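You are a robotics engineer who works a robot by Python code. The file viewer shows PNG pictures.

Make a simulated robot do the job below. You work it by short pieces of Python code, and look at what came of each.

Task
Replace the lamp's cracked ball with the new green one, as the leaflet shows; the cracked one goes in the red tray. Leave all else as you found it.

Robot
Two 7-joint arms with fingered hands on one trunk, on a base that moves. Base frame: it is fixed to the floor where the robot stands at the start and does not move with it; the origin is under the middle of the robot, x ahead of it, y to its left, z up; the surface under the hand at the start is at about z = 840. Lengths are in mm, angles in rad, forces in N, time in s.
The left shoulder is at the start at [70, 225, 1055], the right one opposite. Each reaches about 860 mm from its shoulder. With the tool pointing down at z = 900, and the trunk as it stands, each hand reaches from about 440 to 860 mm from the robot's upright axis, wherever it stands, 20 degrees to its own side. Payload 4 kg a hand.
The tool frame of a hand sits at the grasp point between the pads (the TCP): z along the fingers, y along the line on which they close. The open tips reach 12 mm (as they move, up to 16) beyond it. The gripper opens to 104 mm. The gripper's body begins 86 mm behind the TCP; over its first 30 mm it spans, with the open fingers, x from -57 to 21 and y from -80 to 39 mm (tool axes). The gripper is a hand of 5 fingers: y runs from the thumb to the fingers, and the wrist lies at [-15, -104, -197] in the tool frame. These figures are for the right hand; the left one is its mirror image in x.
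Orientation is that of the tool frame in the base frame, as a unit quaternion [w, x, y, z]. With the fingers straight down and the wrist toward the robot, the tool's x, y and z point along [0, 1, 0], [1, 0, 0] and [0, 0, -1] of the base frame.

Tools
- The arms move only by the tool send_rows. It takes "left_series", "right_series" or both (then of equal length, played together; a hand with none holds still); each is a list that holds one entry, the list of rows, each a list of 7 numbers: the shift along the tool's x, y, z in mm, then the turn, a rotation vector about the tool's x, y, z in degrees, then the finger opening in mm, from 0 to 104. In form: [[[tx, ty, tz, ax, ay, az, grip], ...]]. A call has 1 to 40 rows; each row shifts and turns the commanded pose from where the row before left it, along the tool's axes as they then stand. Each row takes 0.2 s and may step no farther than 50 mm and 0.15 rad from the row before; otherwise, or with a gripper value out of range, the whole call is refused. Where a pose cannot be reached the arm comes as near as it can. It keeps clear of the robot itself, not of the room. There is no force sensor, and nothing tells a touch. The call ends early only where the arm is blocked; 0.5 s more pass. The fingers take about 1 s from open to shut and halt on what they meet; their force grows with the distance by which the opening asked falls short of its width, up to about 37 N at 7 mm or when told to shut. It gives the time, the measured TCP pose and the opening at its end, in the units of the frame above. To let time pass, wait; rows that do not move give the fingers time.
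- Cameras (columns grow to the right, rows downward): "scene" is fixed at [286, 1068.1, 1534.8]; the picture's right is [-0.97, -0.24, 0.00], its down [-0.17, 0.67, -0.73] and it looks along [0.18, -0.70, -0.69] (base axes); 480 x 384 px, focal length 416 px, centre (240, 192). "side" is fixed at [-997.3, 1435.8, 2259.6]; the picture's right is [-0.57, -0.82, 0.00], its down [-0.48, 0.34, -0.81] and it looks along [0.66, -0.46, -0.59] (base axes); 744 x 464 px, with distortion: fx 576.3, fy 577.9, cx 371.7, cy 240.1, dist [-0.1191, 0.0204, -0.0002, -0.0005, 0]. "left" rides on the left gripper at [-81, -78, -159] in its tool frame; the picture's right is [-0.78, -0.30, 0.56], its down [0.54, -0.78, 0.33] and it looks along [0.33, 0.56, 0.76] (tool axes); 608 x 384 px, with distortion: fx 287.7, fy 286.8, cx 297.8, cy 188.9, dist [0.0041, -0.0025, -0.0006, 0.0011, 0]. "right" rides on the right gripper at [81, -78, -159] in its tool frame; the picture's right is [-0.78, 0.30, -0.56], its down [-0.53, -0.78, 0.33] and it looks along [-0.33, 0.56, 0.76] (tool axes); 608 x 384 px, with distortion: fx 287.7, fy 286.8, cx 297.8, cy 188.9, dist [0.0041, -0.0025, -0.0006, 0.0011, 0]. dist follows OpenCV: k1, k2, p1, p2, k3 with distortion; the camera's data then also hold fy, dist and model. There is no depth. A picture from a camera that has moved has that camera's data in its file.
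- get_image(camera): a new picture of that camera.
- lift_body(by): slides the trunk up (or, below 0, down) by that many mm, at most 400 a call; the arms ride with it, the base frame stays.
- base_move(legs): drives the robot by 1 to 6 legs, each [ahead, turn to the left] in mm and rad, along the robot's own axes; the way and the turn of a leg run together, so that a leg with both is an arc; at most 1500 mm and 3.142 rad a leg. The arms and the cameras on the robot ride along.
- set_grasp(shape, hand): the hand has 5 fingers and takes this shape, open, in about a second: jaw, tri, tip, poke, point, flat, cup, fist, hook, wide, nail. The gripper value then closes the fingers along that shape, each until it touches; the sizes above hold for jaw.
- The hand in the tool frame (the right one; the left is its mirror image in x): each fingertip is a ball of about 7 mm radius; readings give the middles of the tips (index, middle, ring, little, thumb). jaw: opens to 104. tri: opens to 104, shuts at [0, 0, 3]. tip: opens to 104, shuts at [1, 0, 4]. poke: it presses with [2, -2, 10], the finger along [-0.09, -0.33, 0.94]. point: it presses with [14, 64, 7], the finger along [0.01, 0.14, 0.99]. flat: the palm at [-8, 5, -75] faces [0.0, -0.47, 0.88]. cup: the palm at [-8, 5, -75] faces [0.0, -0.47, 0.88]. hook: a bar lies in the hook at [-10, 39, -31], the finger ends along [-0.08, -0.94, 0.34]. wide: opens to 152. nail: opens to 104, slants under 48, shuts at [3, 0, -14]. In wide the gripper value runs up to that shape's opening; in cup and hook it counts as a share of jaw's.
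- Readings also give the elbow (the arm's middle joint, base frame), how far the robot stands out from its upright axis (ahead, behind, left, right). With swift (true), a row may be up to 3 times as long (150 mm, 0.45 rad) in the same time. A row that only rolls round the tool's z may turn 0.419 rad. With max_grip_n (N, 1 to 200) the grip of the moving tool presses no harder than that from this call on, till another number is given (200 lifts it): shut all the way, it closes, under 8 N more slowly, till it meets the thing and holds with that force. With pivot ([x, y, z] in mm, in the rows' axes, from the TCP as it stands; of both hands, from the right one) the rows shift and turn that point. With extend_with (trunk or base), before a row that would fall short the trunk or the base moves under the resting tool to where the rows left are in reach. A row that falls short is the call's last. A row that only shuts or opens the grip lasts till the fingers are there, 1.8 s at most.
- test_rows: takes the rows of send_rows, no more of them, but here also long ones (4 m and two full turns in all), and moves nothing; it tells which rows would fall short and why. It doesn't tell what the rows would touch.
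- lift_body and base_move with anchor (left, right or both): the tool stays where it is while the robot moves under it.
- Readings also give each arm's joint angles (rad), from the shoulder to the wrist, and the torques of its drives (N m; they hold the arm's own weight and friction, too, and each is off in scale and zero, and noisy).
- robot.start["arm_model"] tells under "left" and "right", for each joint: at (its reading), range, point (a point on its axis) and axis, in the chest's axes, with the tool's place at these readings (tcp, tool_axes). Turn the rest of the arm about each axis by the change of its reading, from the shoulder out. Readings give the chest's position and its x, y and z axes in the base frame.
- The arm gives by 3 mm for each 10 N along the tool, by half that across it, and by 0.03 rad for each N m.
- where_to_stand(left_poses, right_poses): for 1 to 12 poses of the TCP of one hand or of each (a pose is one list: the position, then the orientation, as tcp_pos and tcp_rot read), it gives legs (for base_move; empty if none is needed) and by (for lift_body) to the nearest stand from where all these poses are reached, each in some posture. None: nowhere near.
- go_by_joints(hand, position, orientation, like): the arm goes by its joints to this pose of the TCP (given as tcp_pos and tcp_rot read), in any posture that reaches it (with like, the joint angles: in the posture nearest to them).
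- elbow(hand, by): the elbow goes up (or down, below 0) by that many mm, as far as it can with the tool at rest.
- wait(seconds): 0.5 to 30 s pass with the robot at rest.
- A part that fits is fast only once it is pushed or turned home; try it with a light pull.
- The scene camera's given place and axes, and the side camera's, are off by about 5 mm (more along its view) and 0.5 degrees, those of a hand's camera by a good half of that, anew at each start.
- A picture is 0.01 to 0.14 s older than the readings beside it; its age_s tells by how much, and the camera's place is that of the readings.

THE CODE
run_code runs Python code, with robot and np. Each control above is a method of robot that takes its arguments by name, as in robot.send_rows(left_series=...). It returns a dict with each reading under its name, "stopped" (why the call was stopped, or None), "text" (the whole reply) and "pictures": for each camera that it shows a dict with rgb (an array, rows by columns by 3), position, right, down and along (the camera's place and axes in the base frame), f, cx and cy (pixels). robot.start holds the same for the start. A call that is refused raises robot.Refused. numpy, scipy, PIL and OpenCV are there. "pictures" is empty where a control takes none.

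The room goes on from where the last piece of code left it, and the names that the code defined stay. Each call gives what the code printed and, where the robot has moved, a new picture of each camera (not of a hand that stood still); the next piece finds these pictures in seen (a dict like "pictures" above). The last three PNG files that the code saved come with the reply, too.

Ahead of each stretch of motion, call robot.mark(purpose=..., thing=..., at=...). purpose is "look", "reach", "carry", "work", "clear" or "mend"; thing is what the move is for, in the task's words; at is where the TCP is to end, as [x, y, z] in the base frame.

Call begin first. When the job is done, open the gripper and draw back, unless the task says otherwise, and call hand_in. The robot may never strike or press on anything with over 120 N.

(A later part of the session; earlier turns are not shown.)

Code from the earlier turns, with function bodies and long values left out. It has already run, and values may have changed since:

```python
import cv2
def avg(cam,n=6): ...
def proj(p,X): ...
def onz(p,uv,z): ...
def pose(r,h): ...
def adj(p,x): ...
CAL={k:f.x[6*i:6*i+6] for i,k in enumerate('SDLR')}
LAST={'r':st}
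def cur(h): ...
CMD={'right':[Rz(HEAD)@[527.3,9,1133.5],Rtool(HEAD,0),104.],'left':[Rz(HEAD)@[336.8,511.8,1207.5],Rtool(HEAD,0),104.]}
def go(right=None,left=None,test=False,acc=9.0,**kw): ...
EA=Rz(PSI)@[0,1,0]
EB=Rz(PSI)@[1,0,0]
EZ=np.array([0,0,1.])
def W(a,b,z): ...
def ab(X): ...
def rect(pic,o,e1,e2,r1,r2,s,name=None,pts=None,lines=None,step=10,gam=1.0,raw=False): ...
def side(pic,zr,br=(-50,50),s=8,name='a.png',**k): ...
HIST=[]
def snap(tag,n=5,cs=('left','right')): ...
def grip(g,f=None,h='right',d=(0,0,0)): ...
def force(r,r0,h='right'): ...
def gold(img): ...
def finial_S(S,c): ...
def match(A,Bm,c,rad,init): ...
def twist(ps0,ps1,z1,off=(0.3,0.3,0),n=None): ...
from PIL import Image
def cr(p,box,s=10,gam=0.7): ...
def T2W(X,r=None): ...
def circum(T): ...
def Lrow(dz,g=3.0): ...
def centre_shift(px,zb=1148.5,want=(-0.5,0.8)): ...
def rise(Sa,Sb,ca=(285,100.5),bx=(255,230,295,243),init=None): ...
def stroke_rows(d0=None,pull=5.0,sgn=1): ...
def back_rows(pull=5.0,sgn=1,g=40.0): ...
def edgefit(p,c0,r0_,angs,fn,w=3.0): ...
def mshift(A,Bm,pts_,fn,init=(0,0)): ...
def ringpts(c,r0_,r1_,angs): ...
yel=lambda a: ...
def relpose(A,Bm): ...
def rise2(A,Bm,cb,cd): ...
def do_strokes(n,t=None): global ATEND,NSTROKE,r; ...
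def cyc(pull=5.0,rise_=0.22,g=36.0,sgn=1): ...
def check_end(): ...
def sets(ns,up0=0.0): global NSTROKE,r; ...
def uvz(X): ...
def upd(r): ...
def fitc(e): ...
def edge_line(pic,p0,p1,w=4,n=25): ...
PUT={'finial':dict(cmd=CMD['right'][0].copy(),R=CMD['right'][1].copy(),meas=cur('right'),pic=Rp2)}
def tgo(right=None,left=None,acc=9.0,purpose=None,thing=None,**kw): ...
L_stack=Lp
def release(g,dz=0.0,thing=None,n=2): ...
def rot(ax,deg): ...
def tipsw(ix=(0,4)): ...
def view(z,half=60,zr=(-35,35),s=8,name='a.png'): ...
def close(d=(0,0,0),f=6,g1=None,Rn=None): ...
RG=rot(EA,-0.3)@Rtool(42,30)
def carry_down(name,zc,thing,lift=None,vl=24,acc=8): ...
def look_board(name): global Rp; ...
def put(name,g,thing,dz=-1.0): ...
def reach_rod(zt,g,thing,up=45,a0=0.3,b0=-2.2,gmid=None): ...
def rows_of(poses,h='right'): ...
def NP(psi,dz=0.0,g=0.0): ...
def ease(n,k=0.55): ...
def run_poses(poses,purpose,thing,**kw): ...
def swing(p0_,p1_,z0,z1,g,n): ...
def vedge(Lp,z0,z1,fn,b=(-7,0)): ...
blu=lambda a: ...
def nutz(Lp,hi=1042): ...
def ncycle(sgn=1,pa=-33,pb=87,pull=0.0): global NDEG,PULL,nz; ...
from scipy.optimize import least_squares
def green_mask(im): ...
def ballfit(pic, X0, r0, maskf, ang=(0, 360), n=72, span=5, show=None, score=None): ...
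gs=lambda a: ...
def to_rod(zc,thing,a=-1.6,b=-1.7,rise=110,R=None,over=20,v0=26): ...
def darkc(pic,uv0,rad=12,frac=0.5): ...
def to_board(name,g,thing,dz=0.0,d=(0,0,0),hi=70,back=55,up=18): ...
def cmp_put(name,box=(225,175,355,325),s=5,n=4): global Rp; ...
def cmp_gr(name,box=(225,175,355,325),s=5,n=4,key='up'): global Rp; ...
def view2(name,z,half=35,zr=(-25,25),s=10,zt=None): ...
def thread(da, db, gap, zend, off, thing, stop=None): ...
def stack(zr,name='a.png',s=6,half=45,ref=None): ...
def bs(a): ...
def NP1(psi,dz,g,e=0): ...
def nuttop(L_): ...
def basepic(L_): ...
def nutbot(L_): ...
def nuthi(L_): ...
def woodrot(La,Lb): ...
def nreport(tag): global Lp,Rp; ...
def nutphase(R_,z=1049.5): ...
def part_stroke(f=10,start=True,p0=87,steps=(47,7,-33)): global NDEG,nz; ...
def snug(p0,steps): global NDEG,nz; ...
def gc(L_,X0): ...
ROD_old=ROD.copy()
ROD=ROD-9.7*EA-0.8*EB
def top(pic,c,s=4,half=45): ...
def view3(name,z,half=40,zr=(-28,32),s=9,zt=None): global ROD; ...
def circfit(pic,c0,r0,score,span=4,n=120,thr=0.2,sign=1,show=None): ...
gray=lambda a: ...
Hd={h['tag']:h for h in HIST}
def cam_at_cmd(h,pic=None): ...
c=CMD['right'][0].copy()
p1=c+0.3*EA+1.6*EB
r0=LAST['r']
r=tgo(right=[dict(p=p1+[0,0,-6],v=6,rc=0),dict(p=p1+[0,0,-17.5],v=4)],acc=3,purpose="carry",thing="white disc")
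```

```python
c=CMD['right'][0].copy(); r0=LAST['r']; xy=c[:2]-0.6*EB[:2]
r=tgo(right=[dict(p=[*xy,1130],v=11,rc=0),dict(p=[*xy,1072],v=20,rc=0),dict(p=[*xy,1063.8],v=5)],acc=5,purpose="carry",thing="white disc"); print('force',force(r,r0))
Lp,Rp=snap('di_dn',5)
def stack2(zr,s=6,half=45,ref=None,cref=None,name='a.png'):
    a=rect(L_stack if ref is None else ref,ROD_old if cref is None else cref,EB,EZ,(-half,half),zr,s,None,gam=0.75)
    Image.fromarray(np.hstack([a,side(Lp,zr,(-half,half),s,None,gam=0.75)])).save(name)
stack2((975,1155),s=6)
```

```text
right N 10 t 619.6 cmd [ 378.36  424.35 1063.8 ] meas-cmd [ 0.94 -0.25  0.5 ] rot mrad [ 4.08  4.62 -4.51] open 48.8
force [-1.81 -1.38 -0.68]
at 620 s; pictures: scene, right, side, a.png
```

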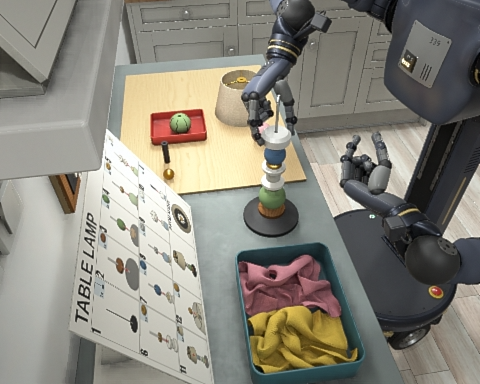

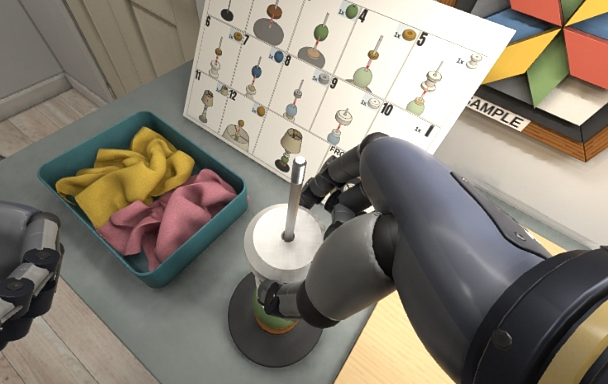

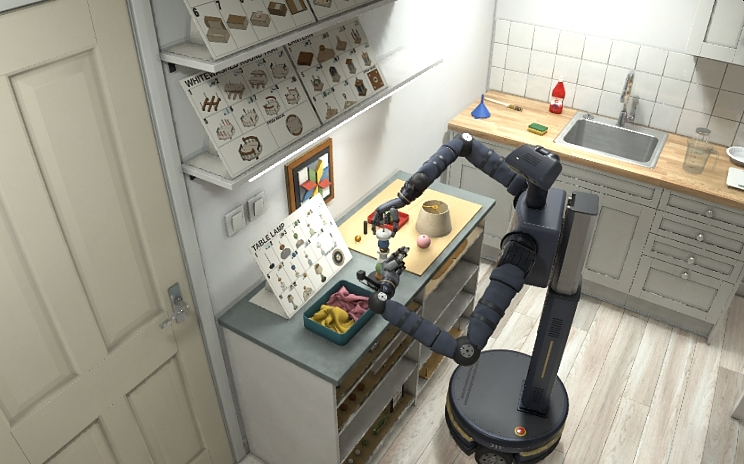

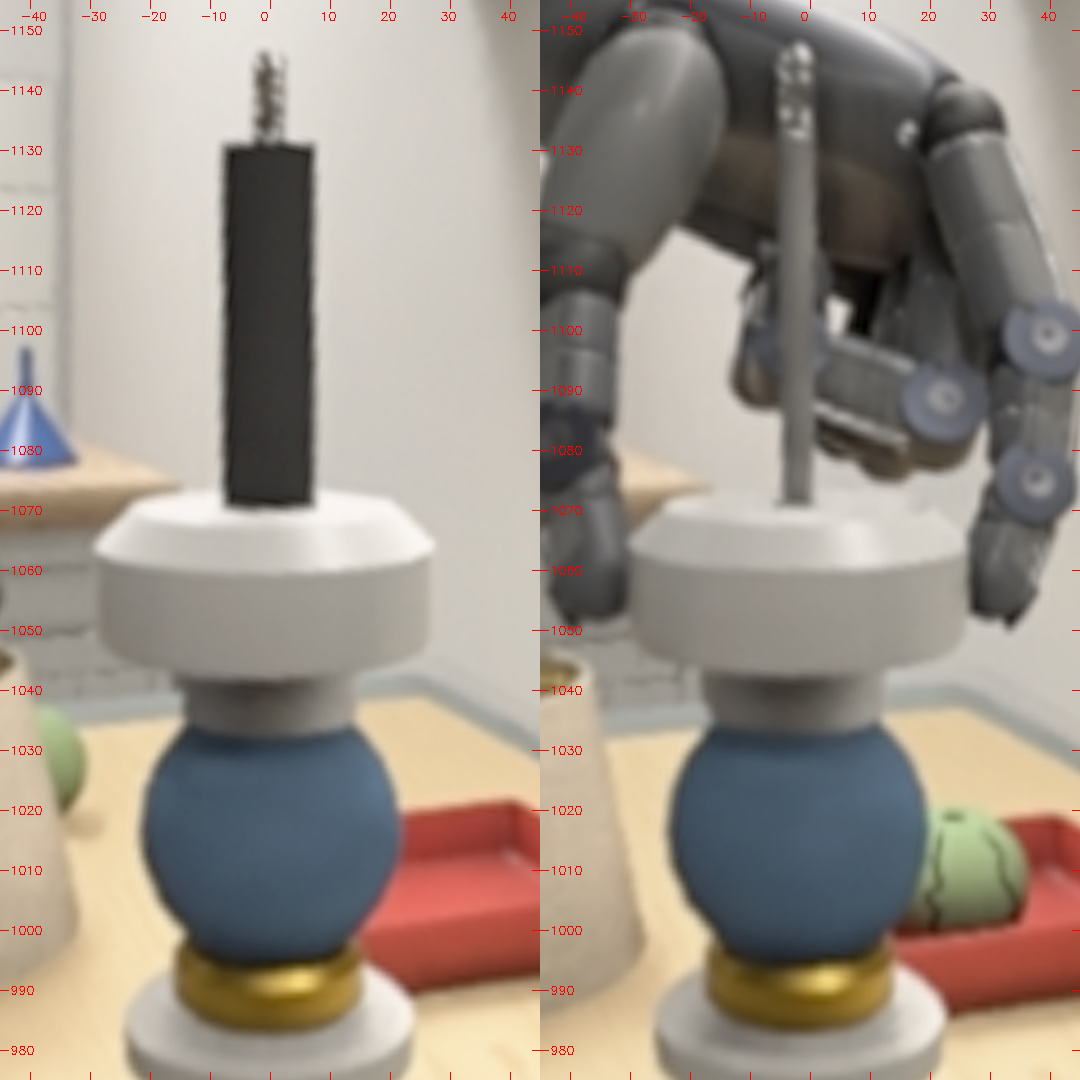

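```python
ims=[]
pics=[PUT['disc']['pic'],PUT['blue']['pic'],PUT['crk']['pic'],PUT['collar']['pic']]
for p_ in pics:
    ims.append(rect(p_,np.array([671.5,306.3,907.]),np.array([1.,0,0]),np.array([0,1.,0]),(-20,20),(-20,20),8,None,gam=0.6,step=5)); print(np.round(p_['position']))
ims2=[rect(p_,np.array([639,369,861.]),np.array([1.,0,0]),np.array([0,1.,0]),(-20,20),(-20,20),8,None,gam=0.8,step=5) for p_ in pics]
Image.fromarray(np.vstack([np.hstack(ims),np.hstack(ims2)])).save('a.png')
c=CMD['right'][0].copy(); pe=np.array([671.5,306.3,893])-RG@[0.3,-0.6,3.7]+[0,0,2]
w=[dict(p=c-62*EA+[0,0,0],g=76,v=24,rc=28),dict(p=pe+[0,0,75],g=46,rc=45),dict(p=pe,g=46,v=22)]; go(right=w,test=True)
```

```text
[ 496.  286. 1037.]
[ 402.  251. 1049.]
[ 632.  115. 1055.]
[ 522.  232. 1037.]
17 every row is in reach
right fingertips at the last pose, as now bent (base frame): [[694.0, 326.0, 893.0], [696.0, 275.0, 943.0], [706.0, 261.0, 941.0], [713.0, 250.0, 939.0], [646.0, 282.0, 894.0]]
at 620 s; pictures: scene, side, a.png
```

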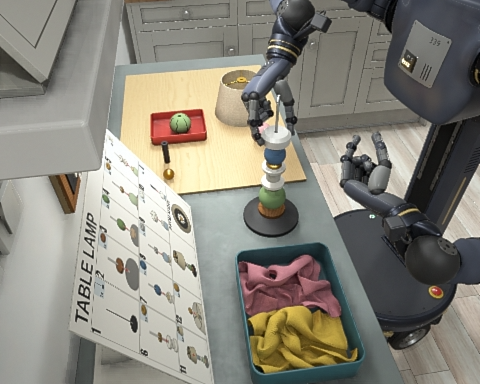

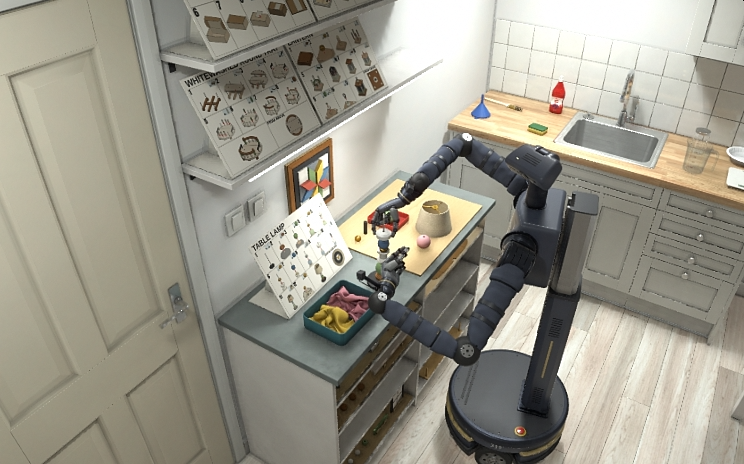

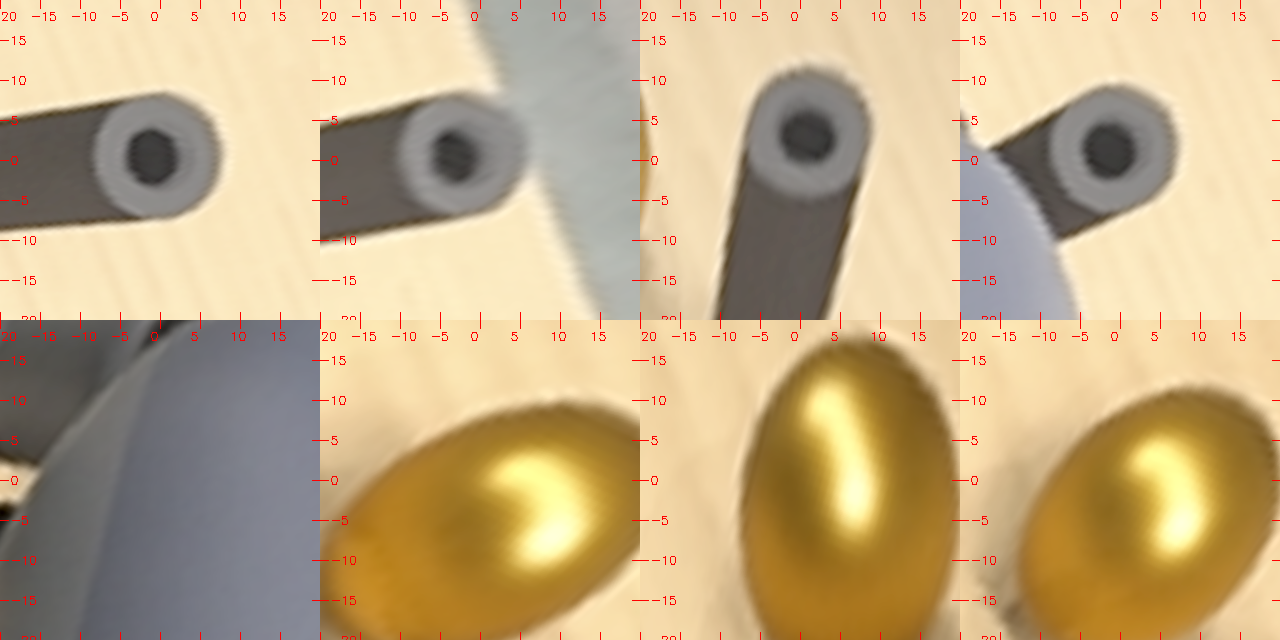

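```python
release(74,dz=0.1,thing='white disc')
c=CMD['right'][0].copy(); SL=np.array([672.2,307.6,884.0]); pe=SL-RG@[0.3,-0.6,3.7]+[0.8,0,2]
w=[dict(p=c-62*EA+[0,0,0],g=74,v=24,rc=28),dict(p=pe+[0,0,85],g=44,rc=45),dict(p=pe,g=44,v=22)]
r=tgo(right=w,purpose="reach",thing="black sleeve")
Rp=adj(avg('right',5),CAL['R']); p,R=cur('right'); Image.fromarray(cr(Rp,(225,175,355,325),7,0.7)).save('a.png')
h,dh=darkc(Rp,proj(Rp,SL+[0,0,23]),rad=9,frac=0.3); X=onz(Rp,h,907.0); print(h,dh,X,'rel tcp a,b',(X-p)@EA,(X-p)@EB)
```

```text
right N 17 t 625.2 cmd [674.85 306.42 889.06] meas-cmd [ 0.65 -1.62 -0.46] rot mrad [ 4.08  4.62 -4.51] open 43.6
[283.01 227.56] 9.95847445288768 [668.91 308.2  907.  ] rel tcp a,b 6.934419680157774 -2.6187445893736947
at 625 s; pictures: scene, right, side, a.png
```

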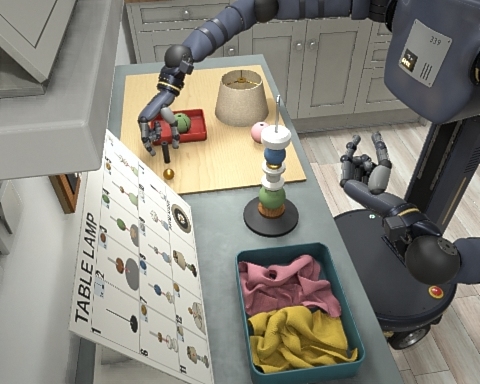

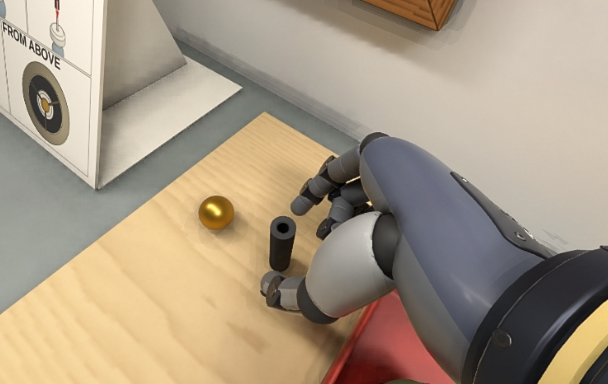

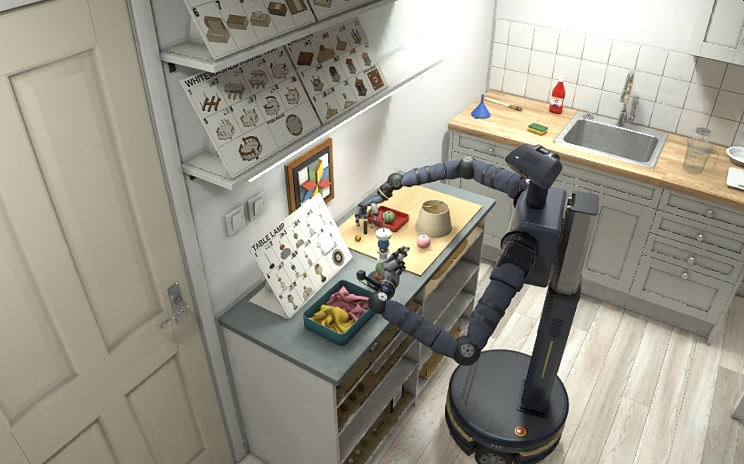

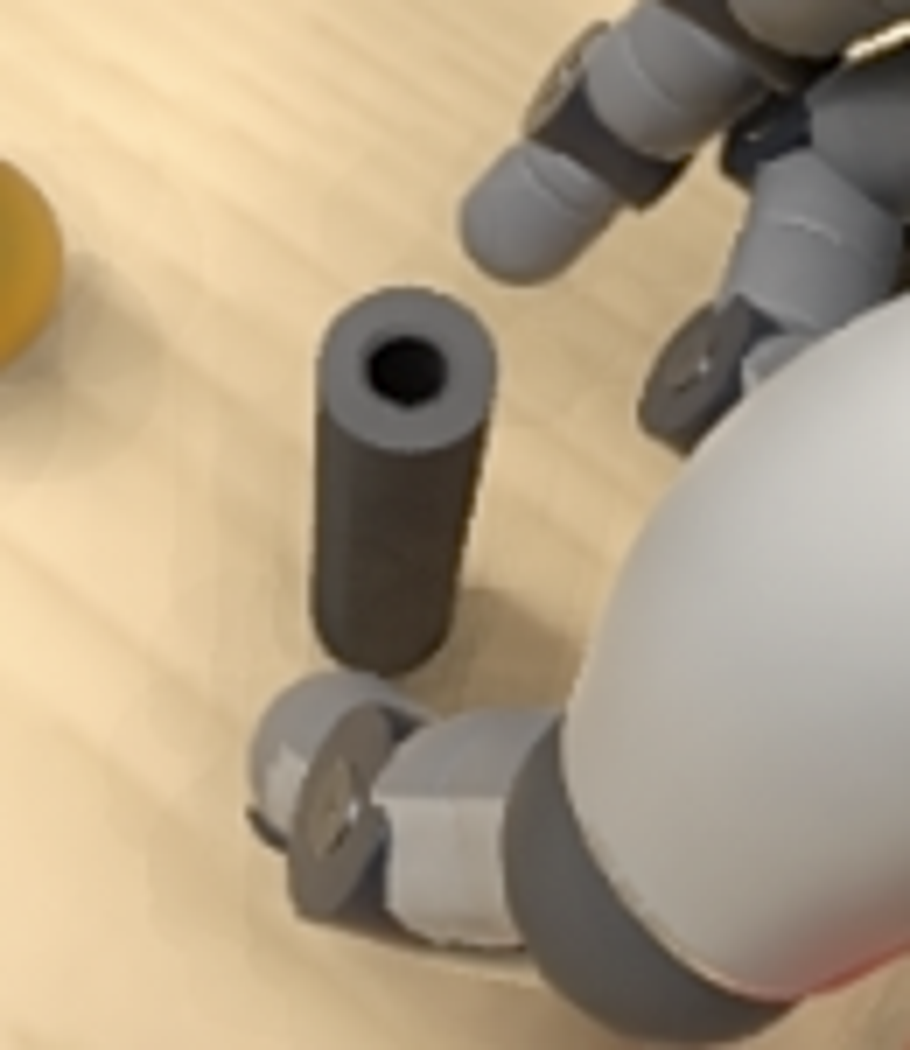

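```python
for nm,uv in (('index',(300.2,206.3)),('thumb',(270.2,281.0))):
    for z in (883,885.5): Y=onz(Rp,uv,z); print(nm,z,round((Y-p)@EA,1),round((Y-p)@EB,1))
print([(round((t-p)@EA,1),round((t-p)@EB,1),round(t[2],1)) for t in tipsw()])
Yb=onz(Rp,(225+381/7-.5,175+612/7-.5),847.5); print('bottom',(Yb-p)@EA,(Yb-p)@EB)
```

```text
index 883 3.2 29.9
index 885.5 3.1 28.4
thumb 883 5.4 -29.1
thumb 885.5 5.1 -29.8
[(np.float64(2.3), np.float64(29.2), np.float64(886.2)), (np.float64(2.1), np.float64(-30.7), np.float64(886.0))]
bottom 7.237701866422035 -3.161651026076517
at 625 s; pictures: none, as the robot has not moved
```

```python
D=3.5*EA-2.1*EB; robot.mark(purpose="reach",thing="black sleeve",at=[float(x) for x in CMD['right'][0]+D])
r=grip(26,d=D)
Rp=adj(avg('right',5),CAL['R']); p,R=cur('right'); Image.fromarray(cr(Rp,(225,175,355,325),7,0.7)).save('a.png')
h,dh=darkc(Rp,proj(Rp,p+3*EA+[0,0,18]),rad=9,frac=0.3); X=onz(Rp,h,907.5); print(h,dh,X,'rel tcp a,b',(X-p)@EA,(X-p)@EB); Rp_s0=Rp
```

```text
grip t 625.9 open 32.2 tips [[-0.1, 22.1, 3.6], [0.7, -23.4, 3.0]] meas-cmd [ 0.56 -2.52 -0.46]
[289.13 225.8 ] 10.399741620455085 [668.82 307.51 907.5 ] rel tcp a,b 3.5840748110384797 -0.3761244539254952
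at 626 s; pictures: scene, right, side, a.png
```

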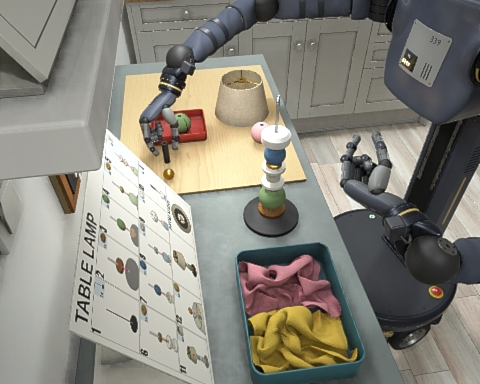

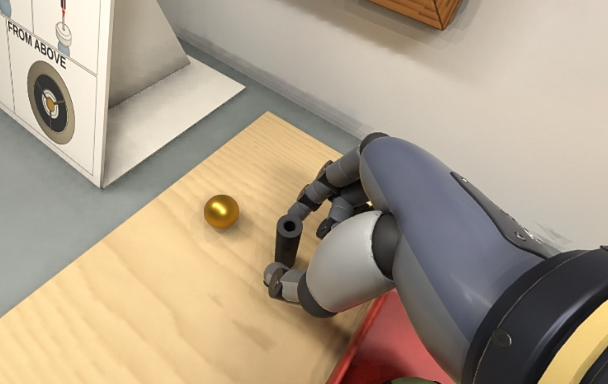

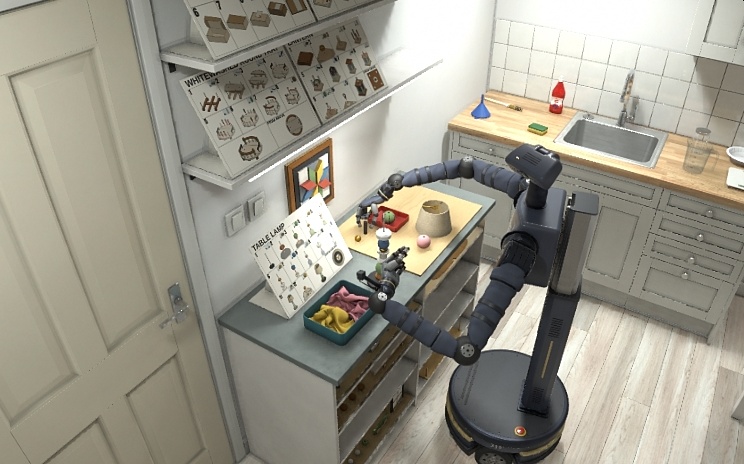

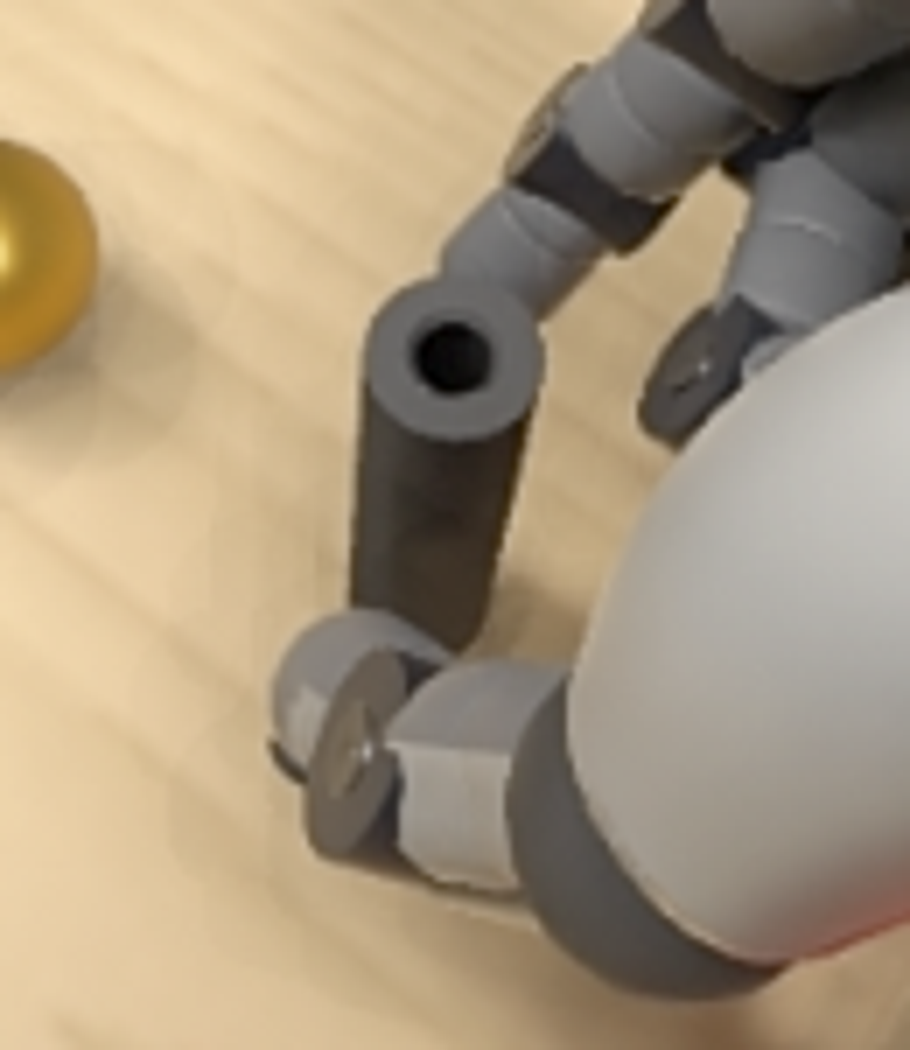

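```python
D=-0.5*EA; robot.mark(purpose="reach",thing="black sleeve",at=[float(x) for x in CMD['right'][0]+D])
r=close(D,f=6,g1=22)
Rp=adj(avg('right',5),CAL['R']); p,R=cur('right'); Image.fromarray(np.hstack([cr(Rp_s0,(245,185,335,305),7,0.7),cr(Rp,(245,185,335,305),7,0.7)])).save('a.png'); Rp_s1=Rp
h,dh=darkc(Rp,proj(Rp,p+3*EA+[0,0,18]),rad=9,frac=0.3); X=onz(Rp,h,907.5); print(h,dh,X,'rel tcp a,b',(X-p)@EA,(X-p)@EB)
```

```text
closed t 628.0 open 11.5 [[0.6, 11.8, 3.3], [-0.5, -13.6, 2.5]] tcp [-286.38  137.89  888.5 ]
[288.15 227.62] 10.591815283378976 [667.77 306.55 907.5 ] rel tcp a,b 3.7889569752187464 -1.7411298571435092
at 628 s; pictures: scene, right, side, a.png
```

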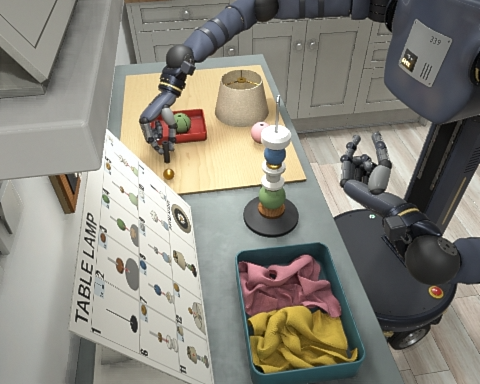

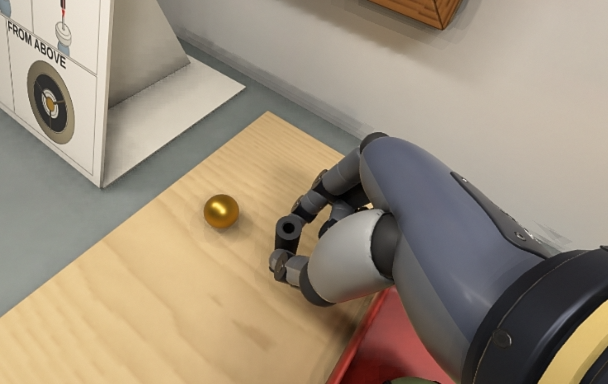

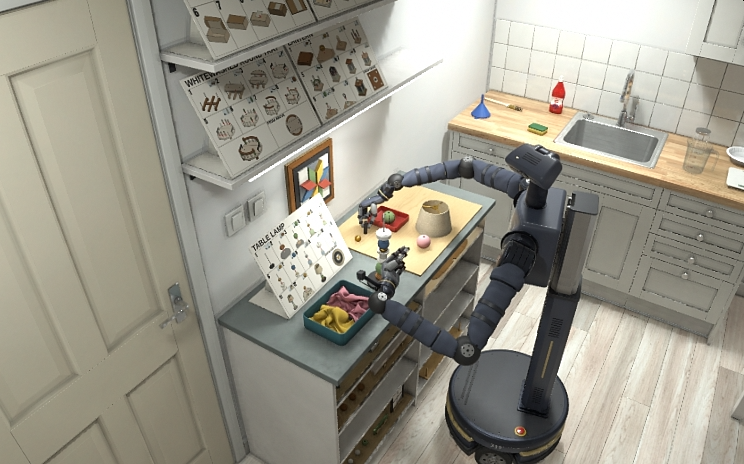

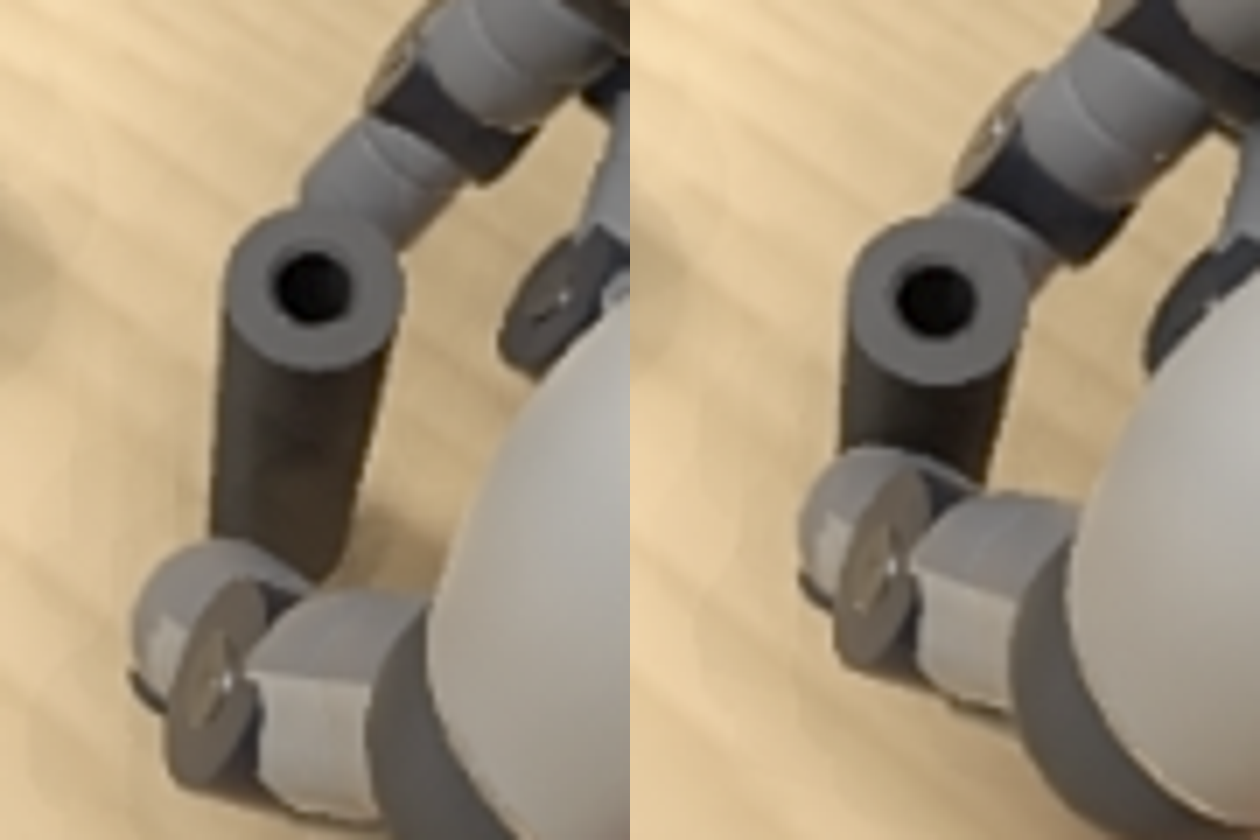

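```python
c=CMD['right'][0].copy()
r=tgo(right=[dict(p=c+[0,0,24],v=12)],acc=5,purpose="carry",thing="black sleeve"); print(r['right_fingertips'][::4])
Rp=adj(avg('right',5),CAL['R']); p,R=cur('right'); Image.fromarray(np.hstack([cr(Rp_s1,(245,185,335,305),7,0.7),cr(Rp,(245,185,335,305),7,0.7)])).save('a.png')
h,dh=darkc(Rp,proj(Rp,p+3*EA+[0,0,18]),rad=9,frac=0.3); print(h,dh)
```

```text
right N 5 t 629.3 cmd [671.28 307.25 913.06] meas-cmd [-0.58  0.05 -2.06] rot mrad [ 4.08  4.62 -4.51] open 10.9
[[0.6, 11.8, 3.3], [-0.5, -13.6, 2.5]]
[288.3  226.66] 10.459086841203176
at 629 s; pictures: scene, right, side, a.png
```

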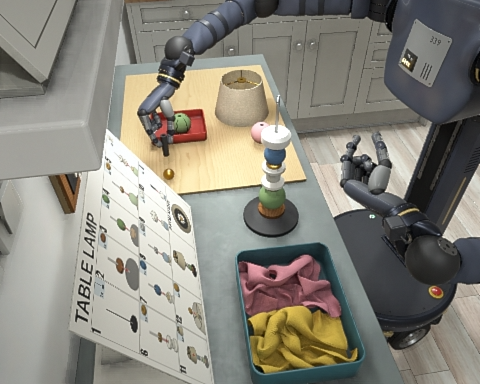

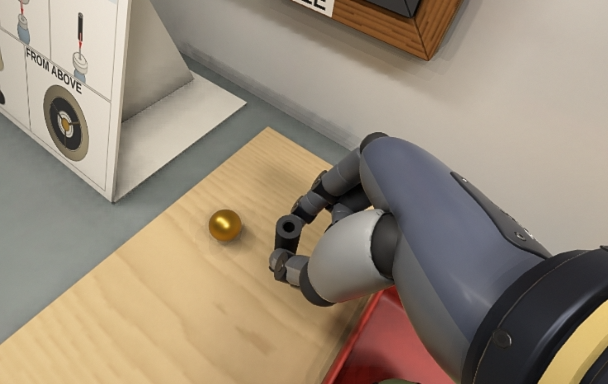

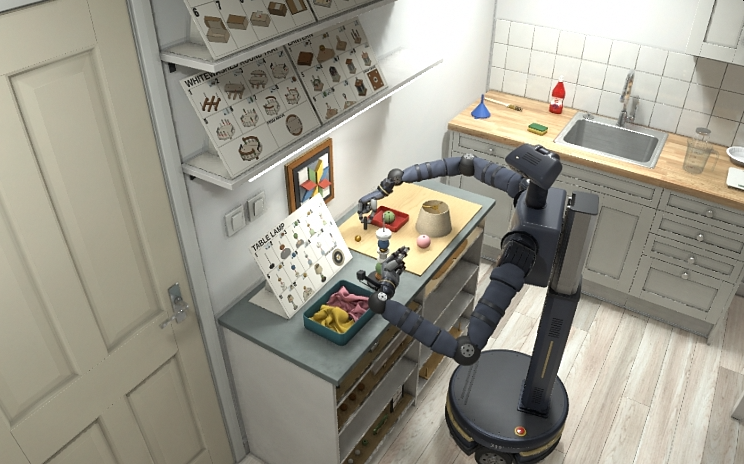

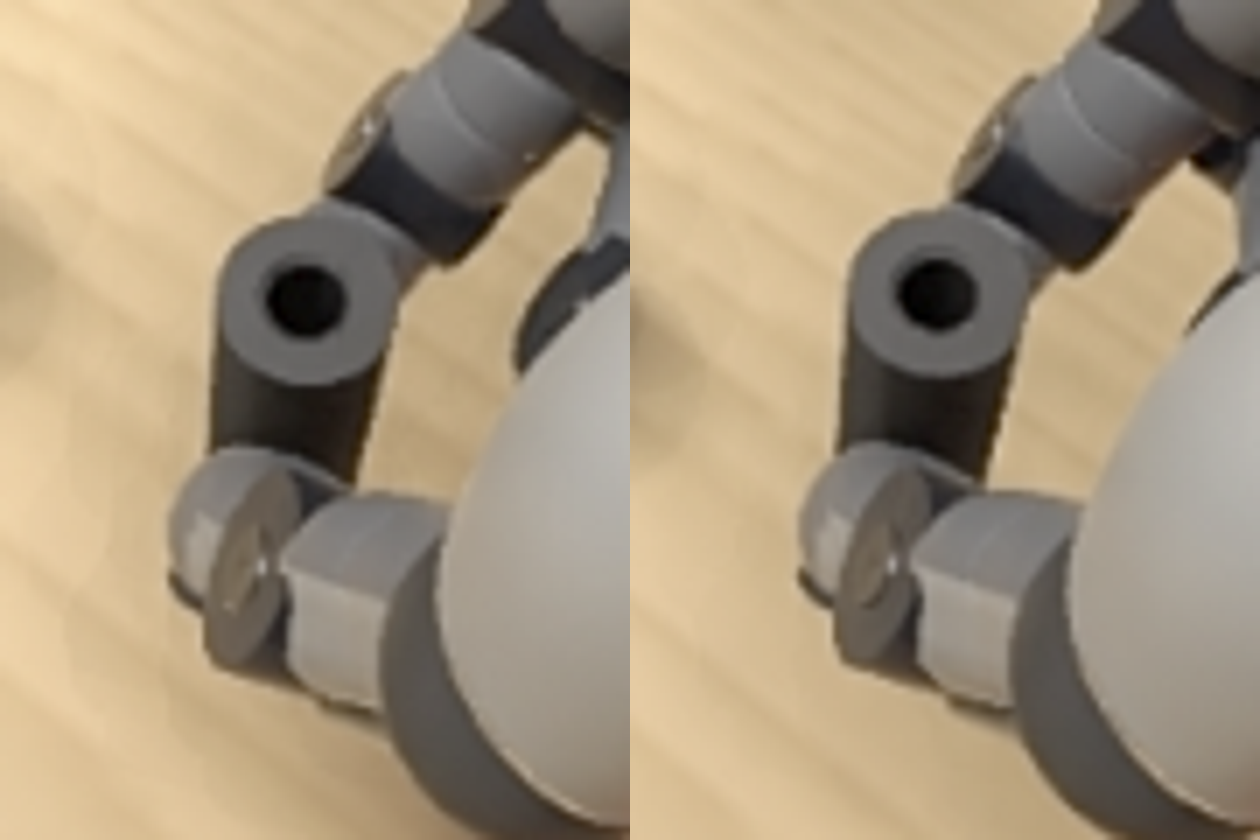

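```python
r=to_rod(1199,'black sleeve',a=-2.0,b=-1.7,rise=80,v0=26,over=16)
Lp,Rp=snap('sl_up',6)
a1=side(Lp,(1125,1230),(-30,30),9,None,gam=0.7); a2=rect(Rp,W(0,0,1218),EB,-EA,(-40,30),(-52.5,52.5),9,None,gam=0.6)
Image.fromarray(np.hstack([a1,a2])).save('a.png'); print(ab(cur('right')[0]),r['right_fingertips'][::4])
```

```text
right N 20 t 633.8 cmd [ 377.57  422.83 1199.  ] meas-cmd [1.23 1.57 0.6 ] rot mrad [ 4.08  4.62 -4.51] open 10.8
[  -1.66    0.26 1199.6 ] [[0.6, 11.8, 3.3], [1.1, -14.4, 2.4]]
at 634 s; pictures: scene, right, side, a.png
```

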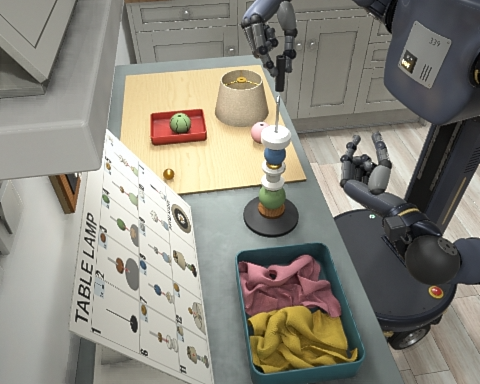

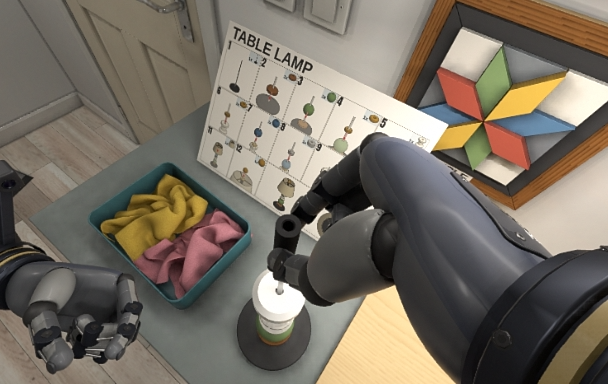

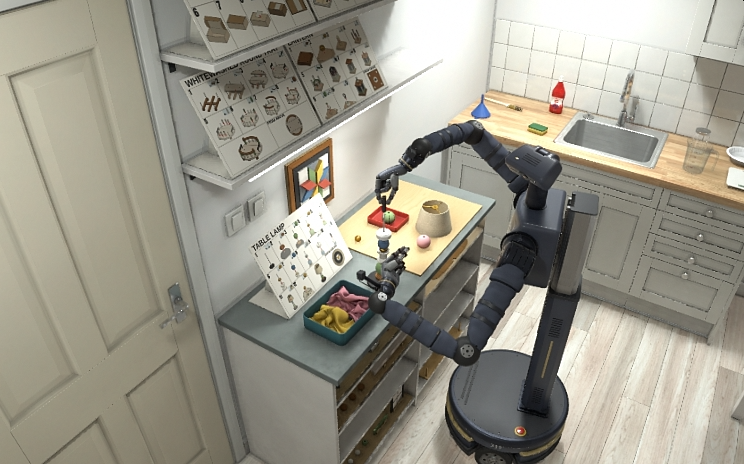

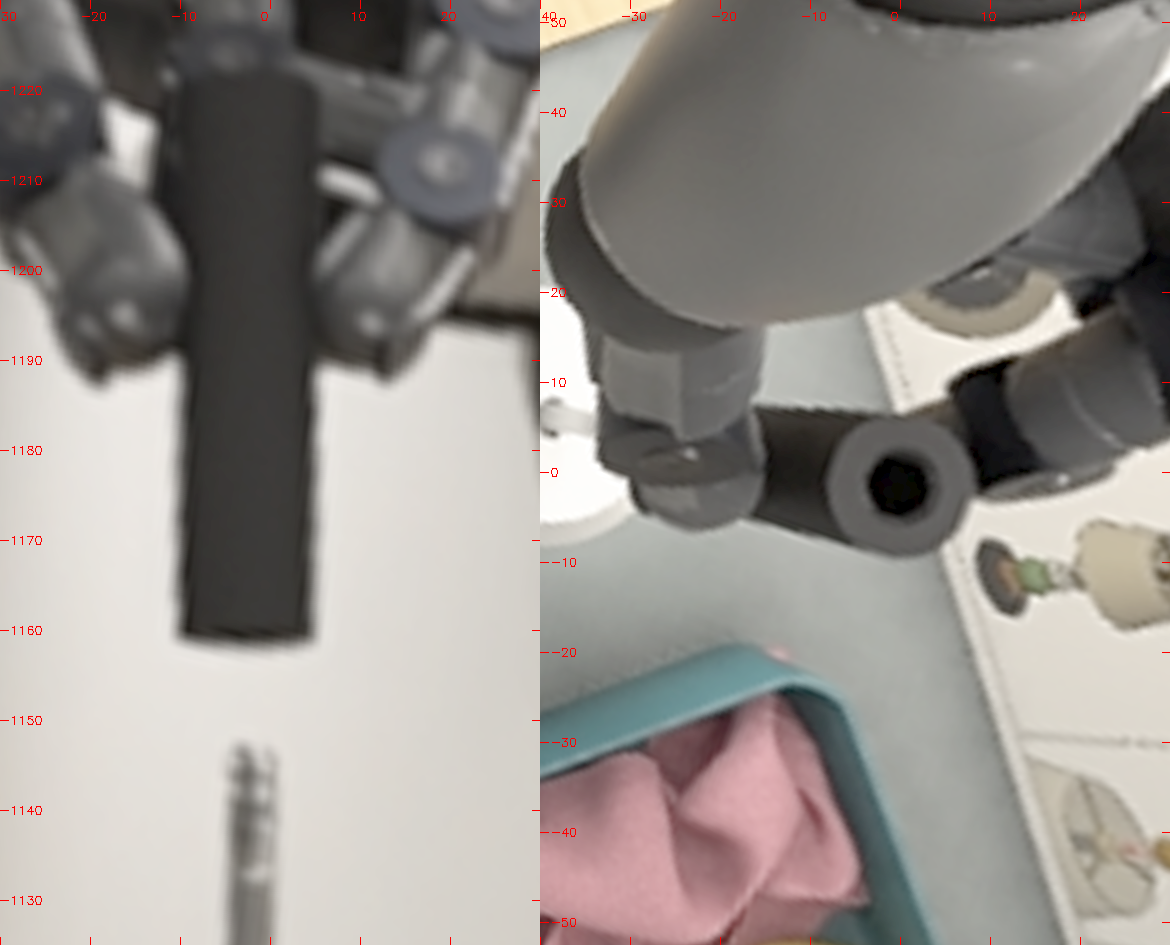

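```python
def sight(R_,zr,half=16,s=(22,3.2),name='a.png',c=None,gam=0.6):
    c=W(0,-2,0) if c is None else c; d=(c-R_['position'])*[1,1,0]; d/=np.linalg.norm(d); e=np.array([-d[1],d[0],0.]); e*=np.sign(e@EA)
    u=np.arange(-half,half,1/s[0]); v=np.arange(zr[1],zr[0],-1/s[1]); U,V=np.meshgrid(u,v); X=c+U[...,None]*e+V[...,None]*EZ
    uv=proj(R_,X.reshape(-1,3)).reshape(*U.shape,2).astype(np.float32); a=cv2.remap(R_['rgb'],uv[...,0],uv[...,1],cv2.INTER_CUBIC); raw=a.copy(); a=(255*(a/255.)**gam).astype(np.uint8)
    for q in range(-half+1,half):
        x=int((q+half)*s[0]); cv2.line(a,(x,0),(x,14 if q%5==0 else 6),(255,0,0),1); cv2.line(a,(x,a.shape[0]-(14 if q%5==0 else 6)),(x,a.shape[0]),(255,0,0),1)
    for z in range(int(np.ceil(zr[0]/20)*20),zr[1],20): y=int((zr[1]-z)*s[1]); cv2.putText(a,str(z),(2,y+4),0,0.45,(255,0,0),1)
    for y in range(0,a.shape[0],12): cv2.line(a,(int(half*s[0]),y),(int(half*s[0]),y+3),(0,255,255),1)
    if name: Image.fromarray(a).save(name)
    print('e.EA %.2f e.EB %.2f'%(e@EA,e@EB)); return raw,u,v
raw,u,v=sight(Rp,(1000,1250),half=18)
```

```text
e.EA 0.98 e.EB -0.18
at 634 s; pictures: a.png
```

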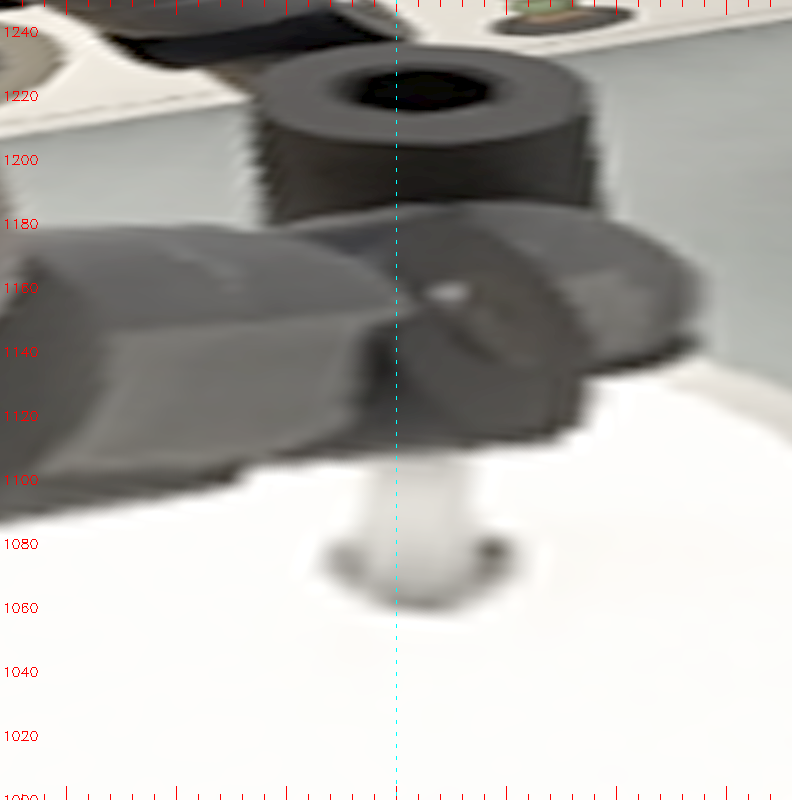

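```python
c=CMD['right'][0].copy(); p1=c-0.9*EA+0.5*EB; r0=LAST['r']
r=tgo(right=[dict(p=p1+[0,0,-6],v=6,rc=0),dict(p=p1+[0,0,-17.5],v=4)],acc=3,purpose="carry",thing="black sleeve"); print('force',force(r,r0))
Lp,Rp=snap('sl_in',6); side(Lp,(1110,1215),(-30,30),9,'b.png',gam=0.7); raw,u,v=sight(Rp,(1000,1230),half=18); print(r['right_fingertips'][::4])
```

```text
right N 6 t 635.2 cmd [ 378.54  422.5  1181.5 ] meas-cmd [-0.14 -1.    1.8 ] rot mrad [ 3.61  4.84 -6.28] open 10.8
force [ 0.17 -0.39 -0.79]
e.EA 0.98 e.EB -0.20
[[0.6, 11.8, 3.3], [1.1, -14.4, 2.4]]
at 635 s; pictures: scene, right, side, b.png, a.png
```

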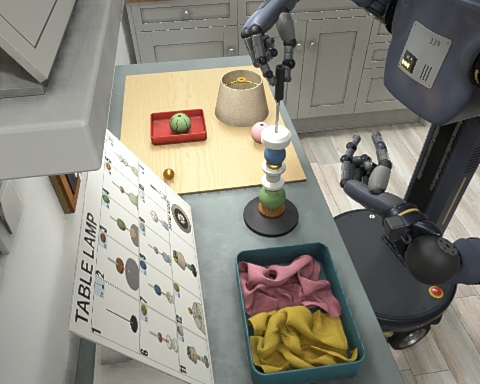

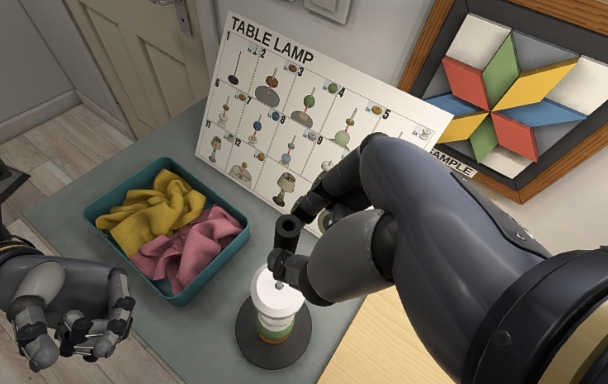

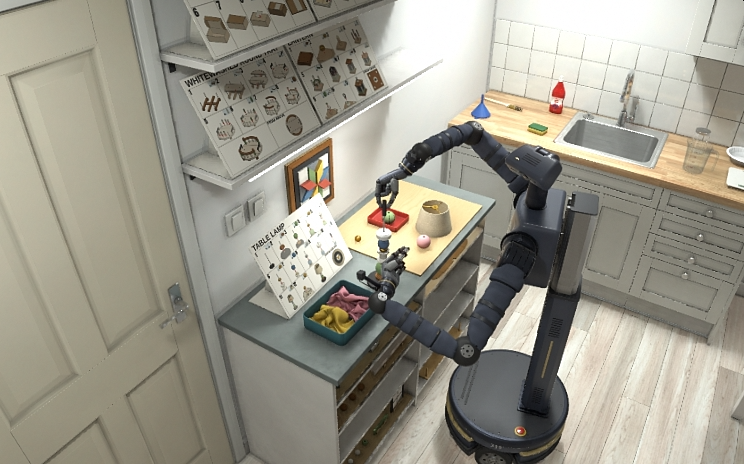

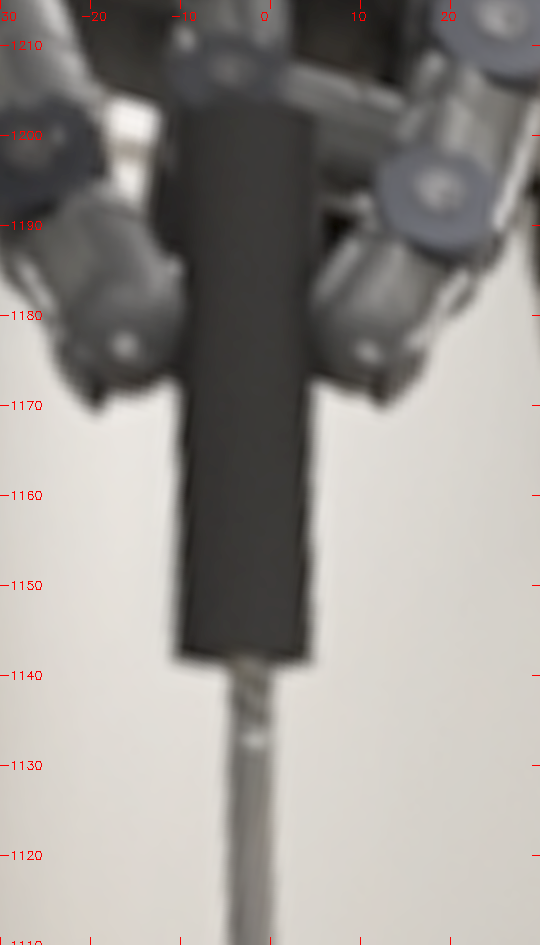

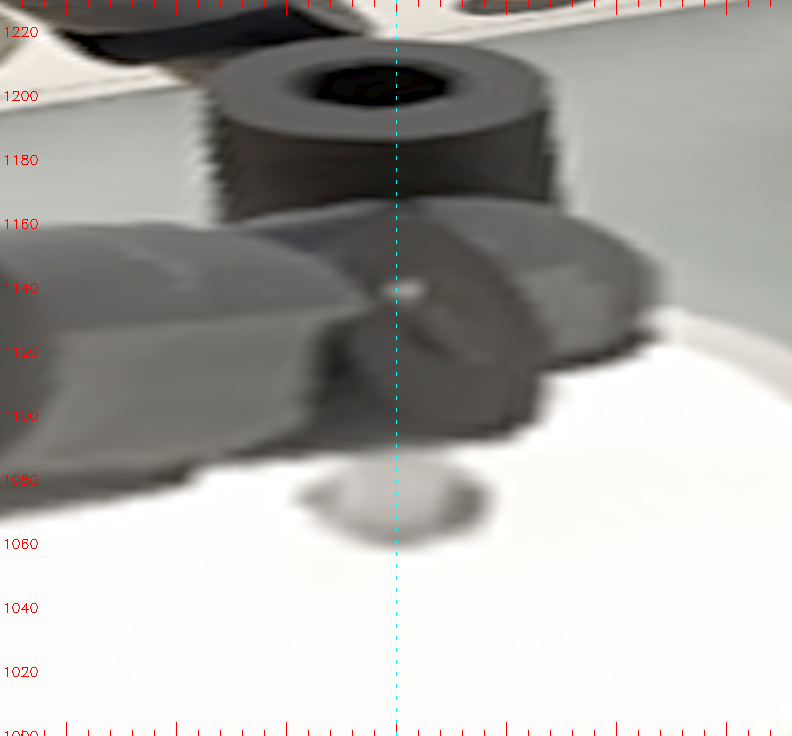

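```python
c=CMD['right'][0].copy(); r0=LAST['r']; xy=c[:2]+0.5*EB[:2]+0.4*EA[:2]
r=tgo(right=[dict(p=[*xy,1165],v=8,rc=0),dict(p=[*xy,1119],v=13,rc=0),dict(p=[*xy,1111.5],v=5)],acc=4,purpose="carry",thing="black sleeve"); print('force',force(r,r0))
Lp,Rp=snap('sl_dn',5); stack2((1020,1160),s=7)
```

```text
right N 10 t 637.8 cmd [ 378.65  423.13 1111.5 ] meas-cmd [ 1.65 -0.13  0.7 ] rot mrad [ 4.08  4.62 -4.51] open 10.8
force [-0.95  0.01 -0.97]
at 638 s; pictures: scene, right, side, a.png
```

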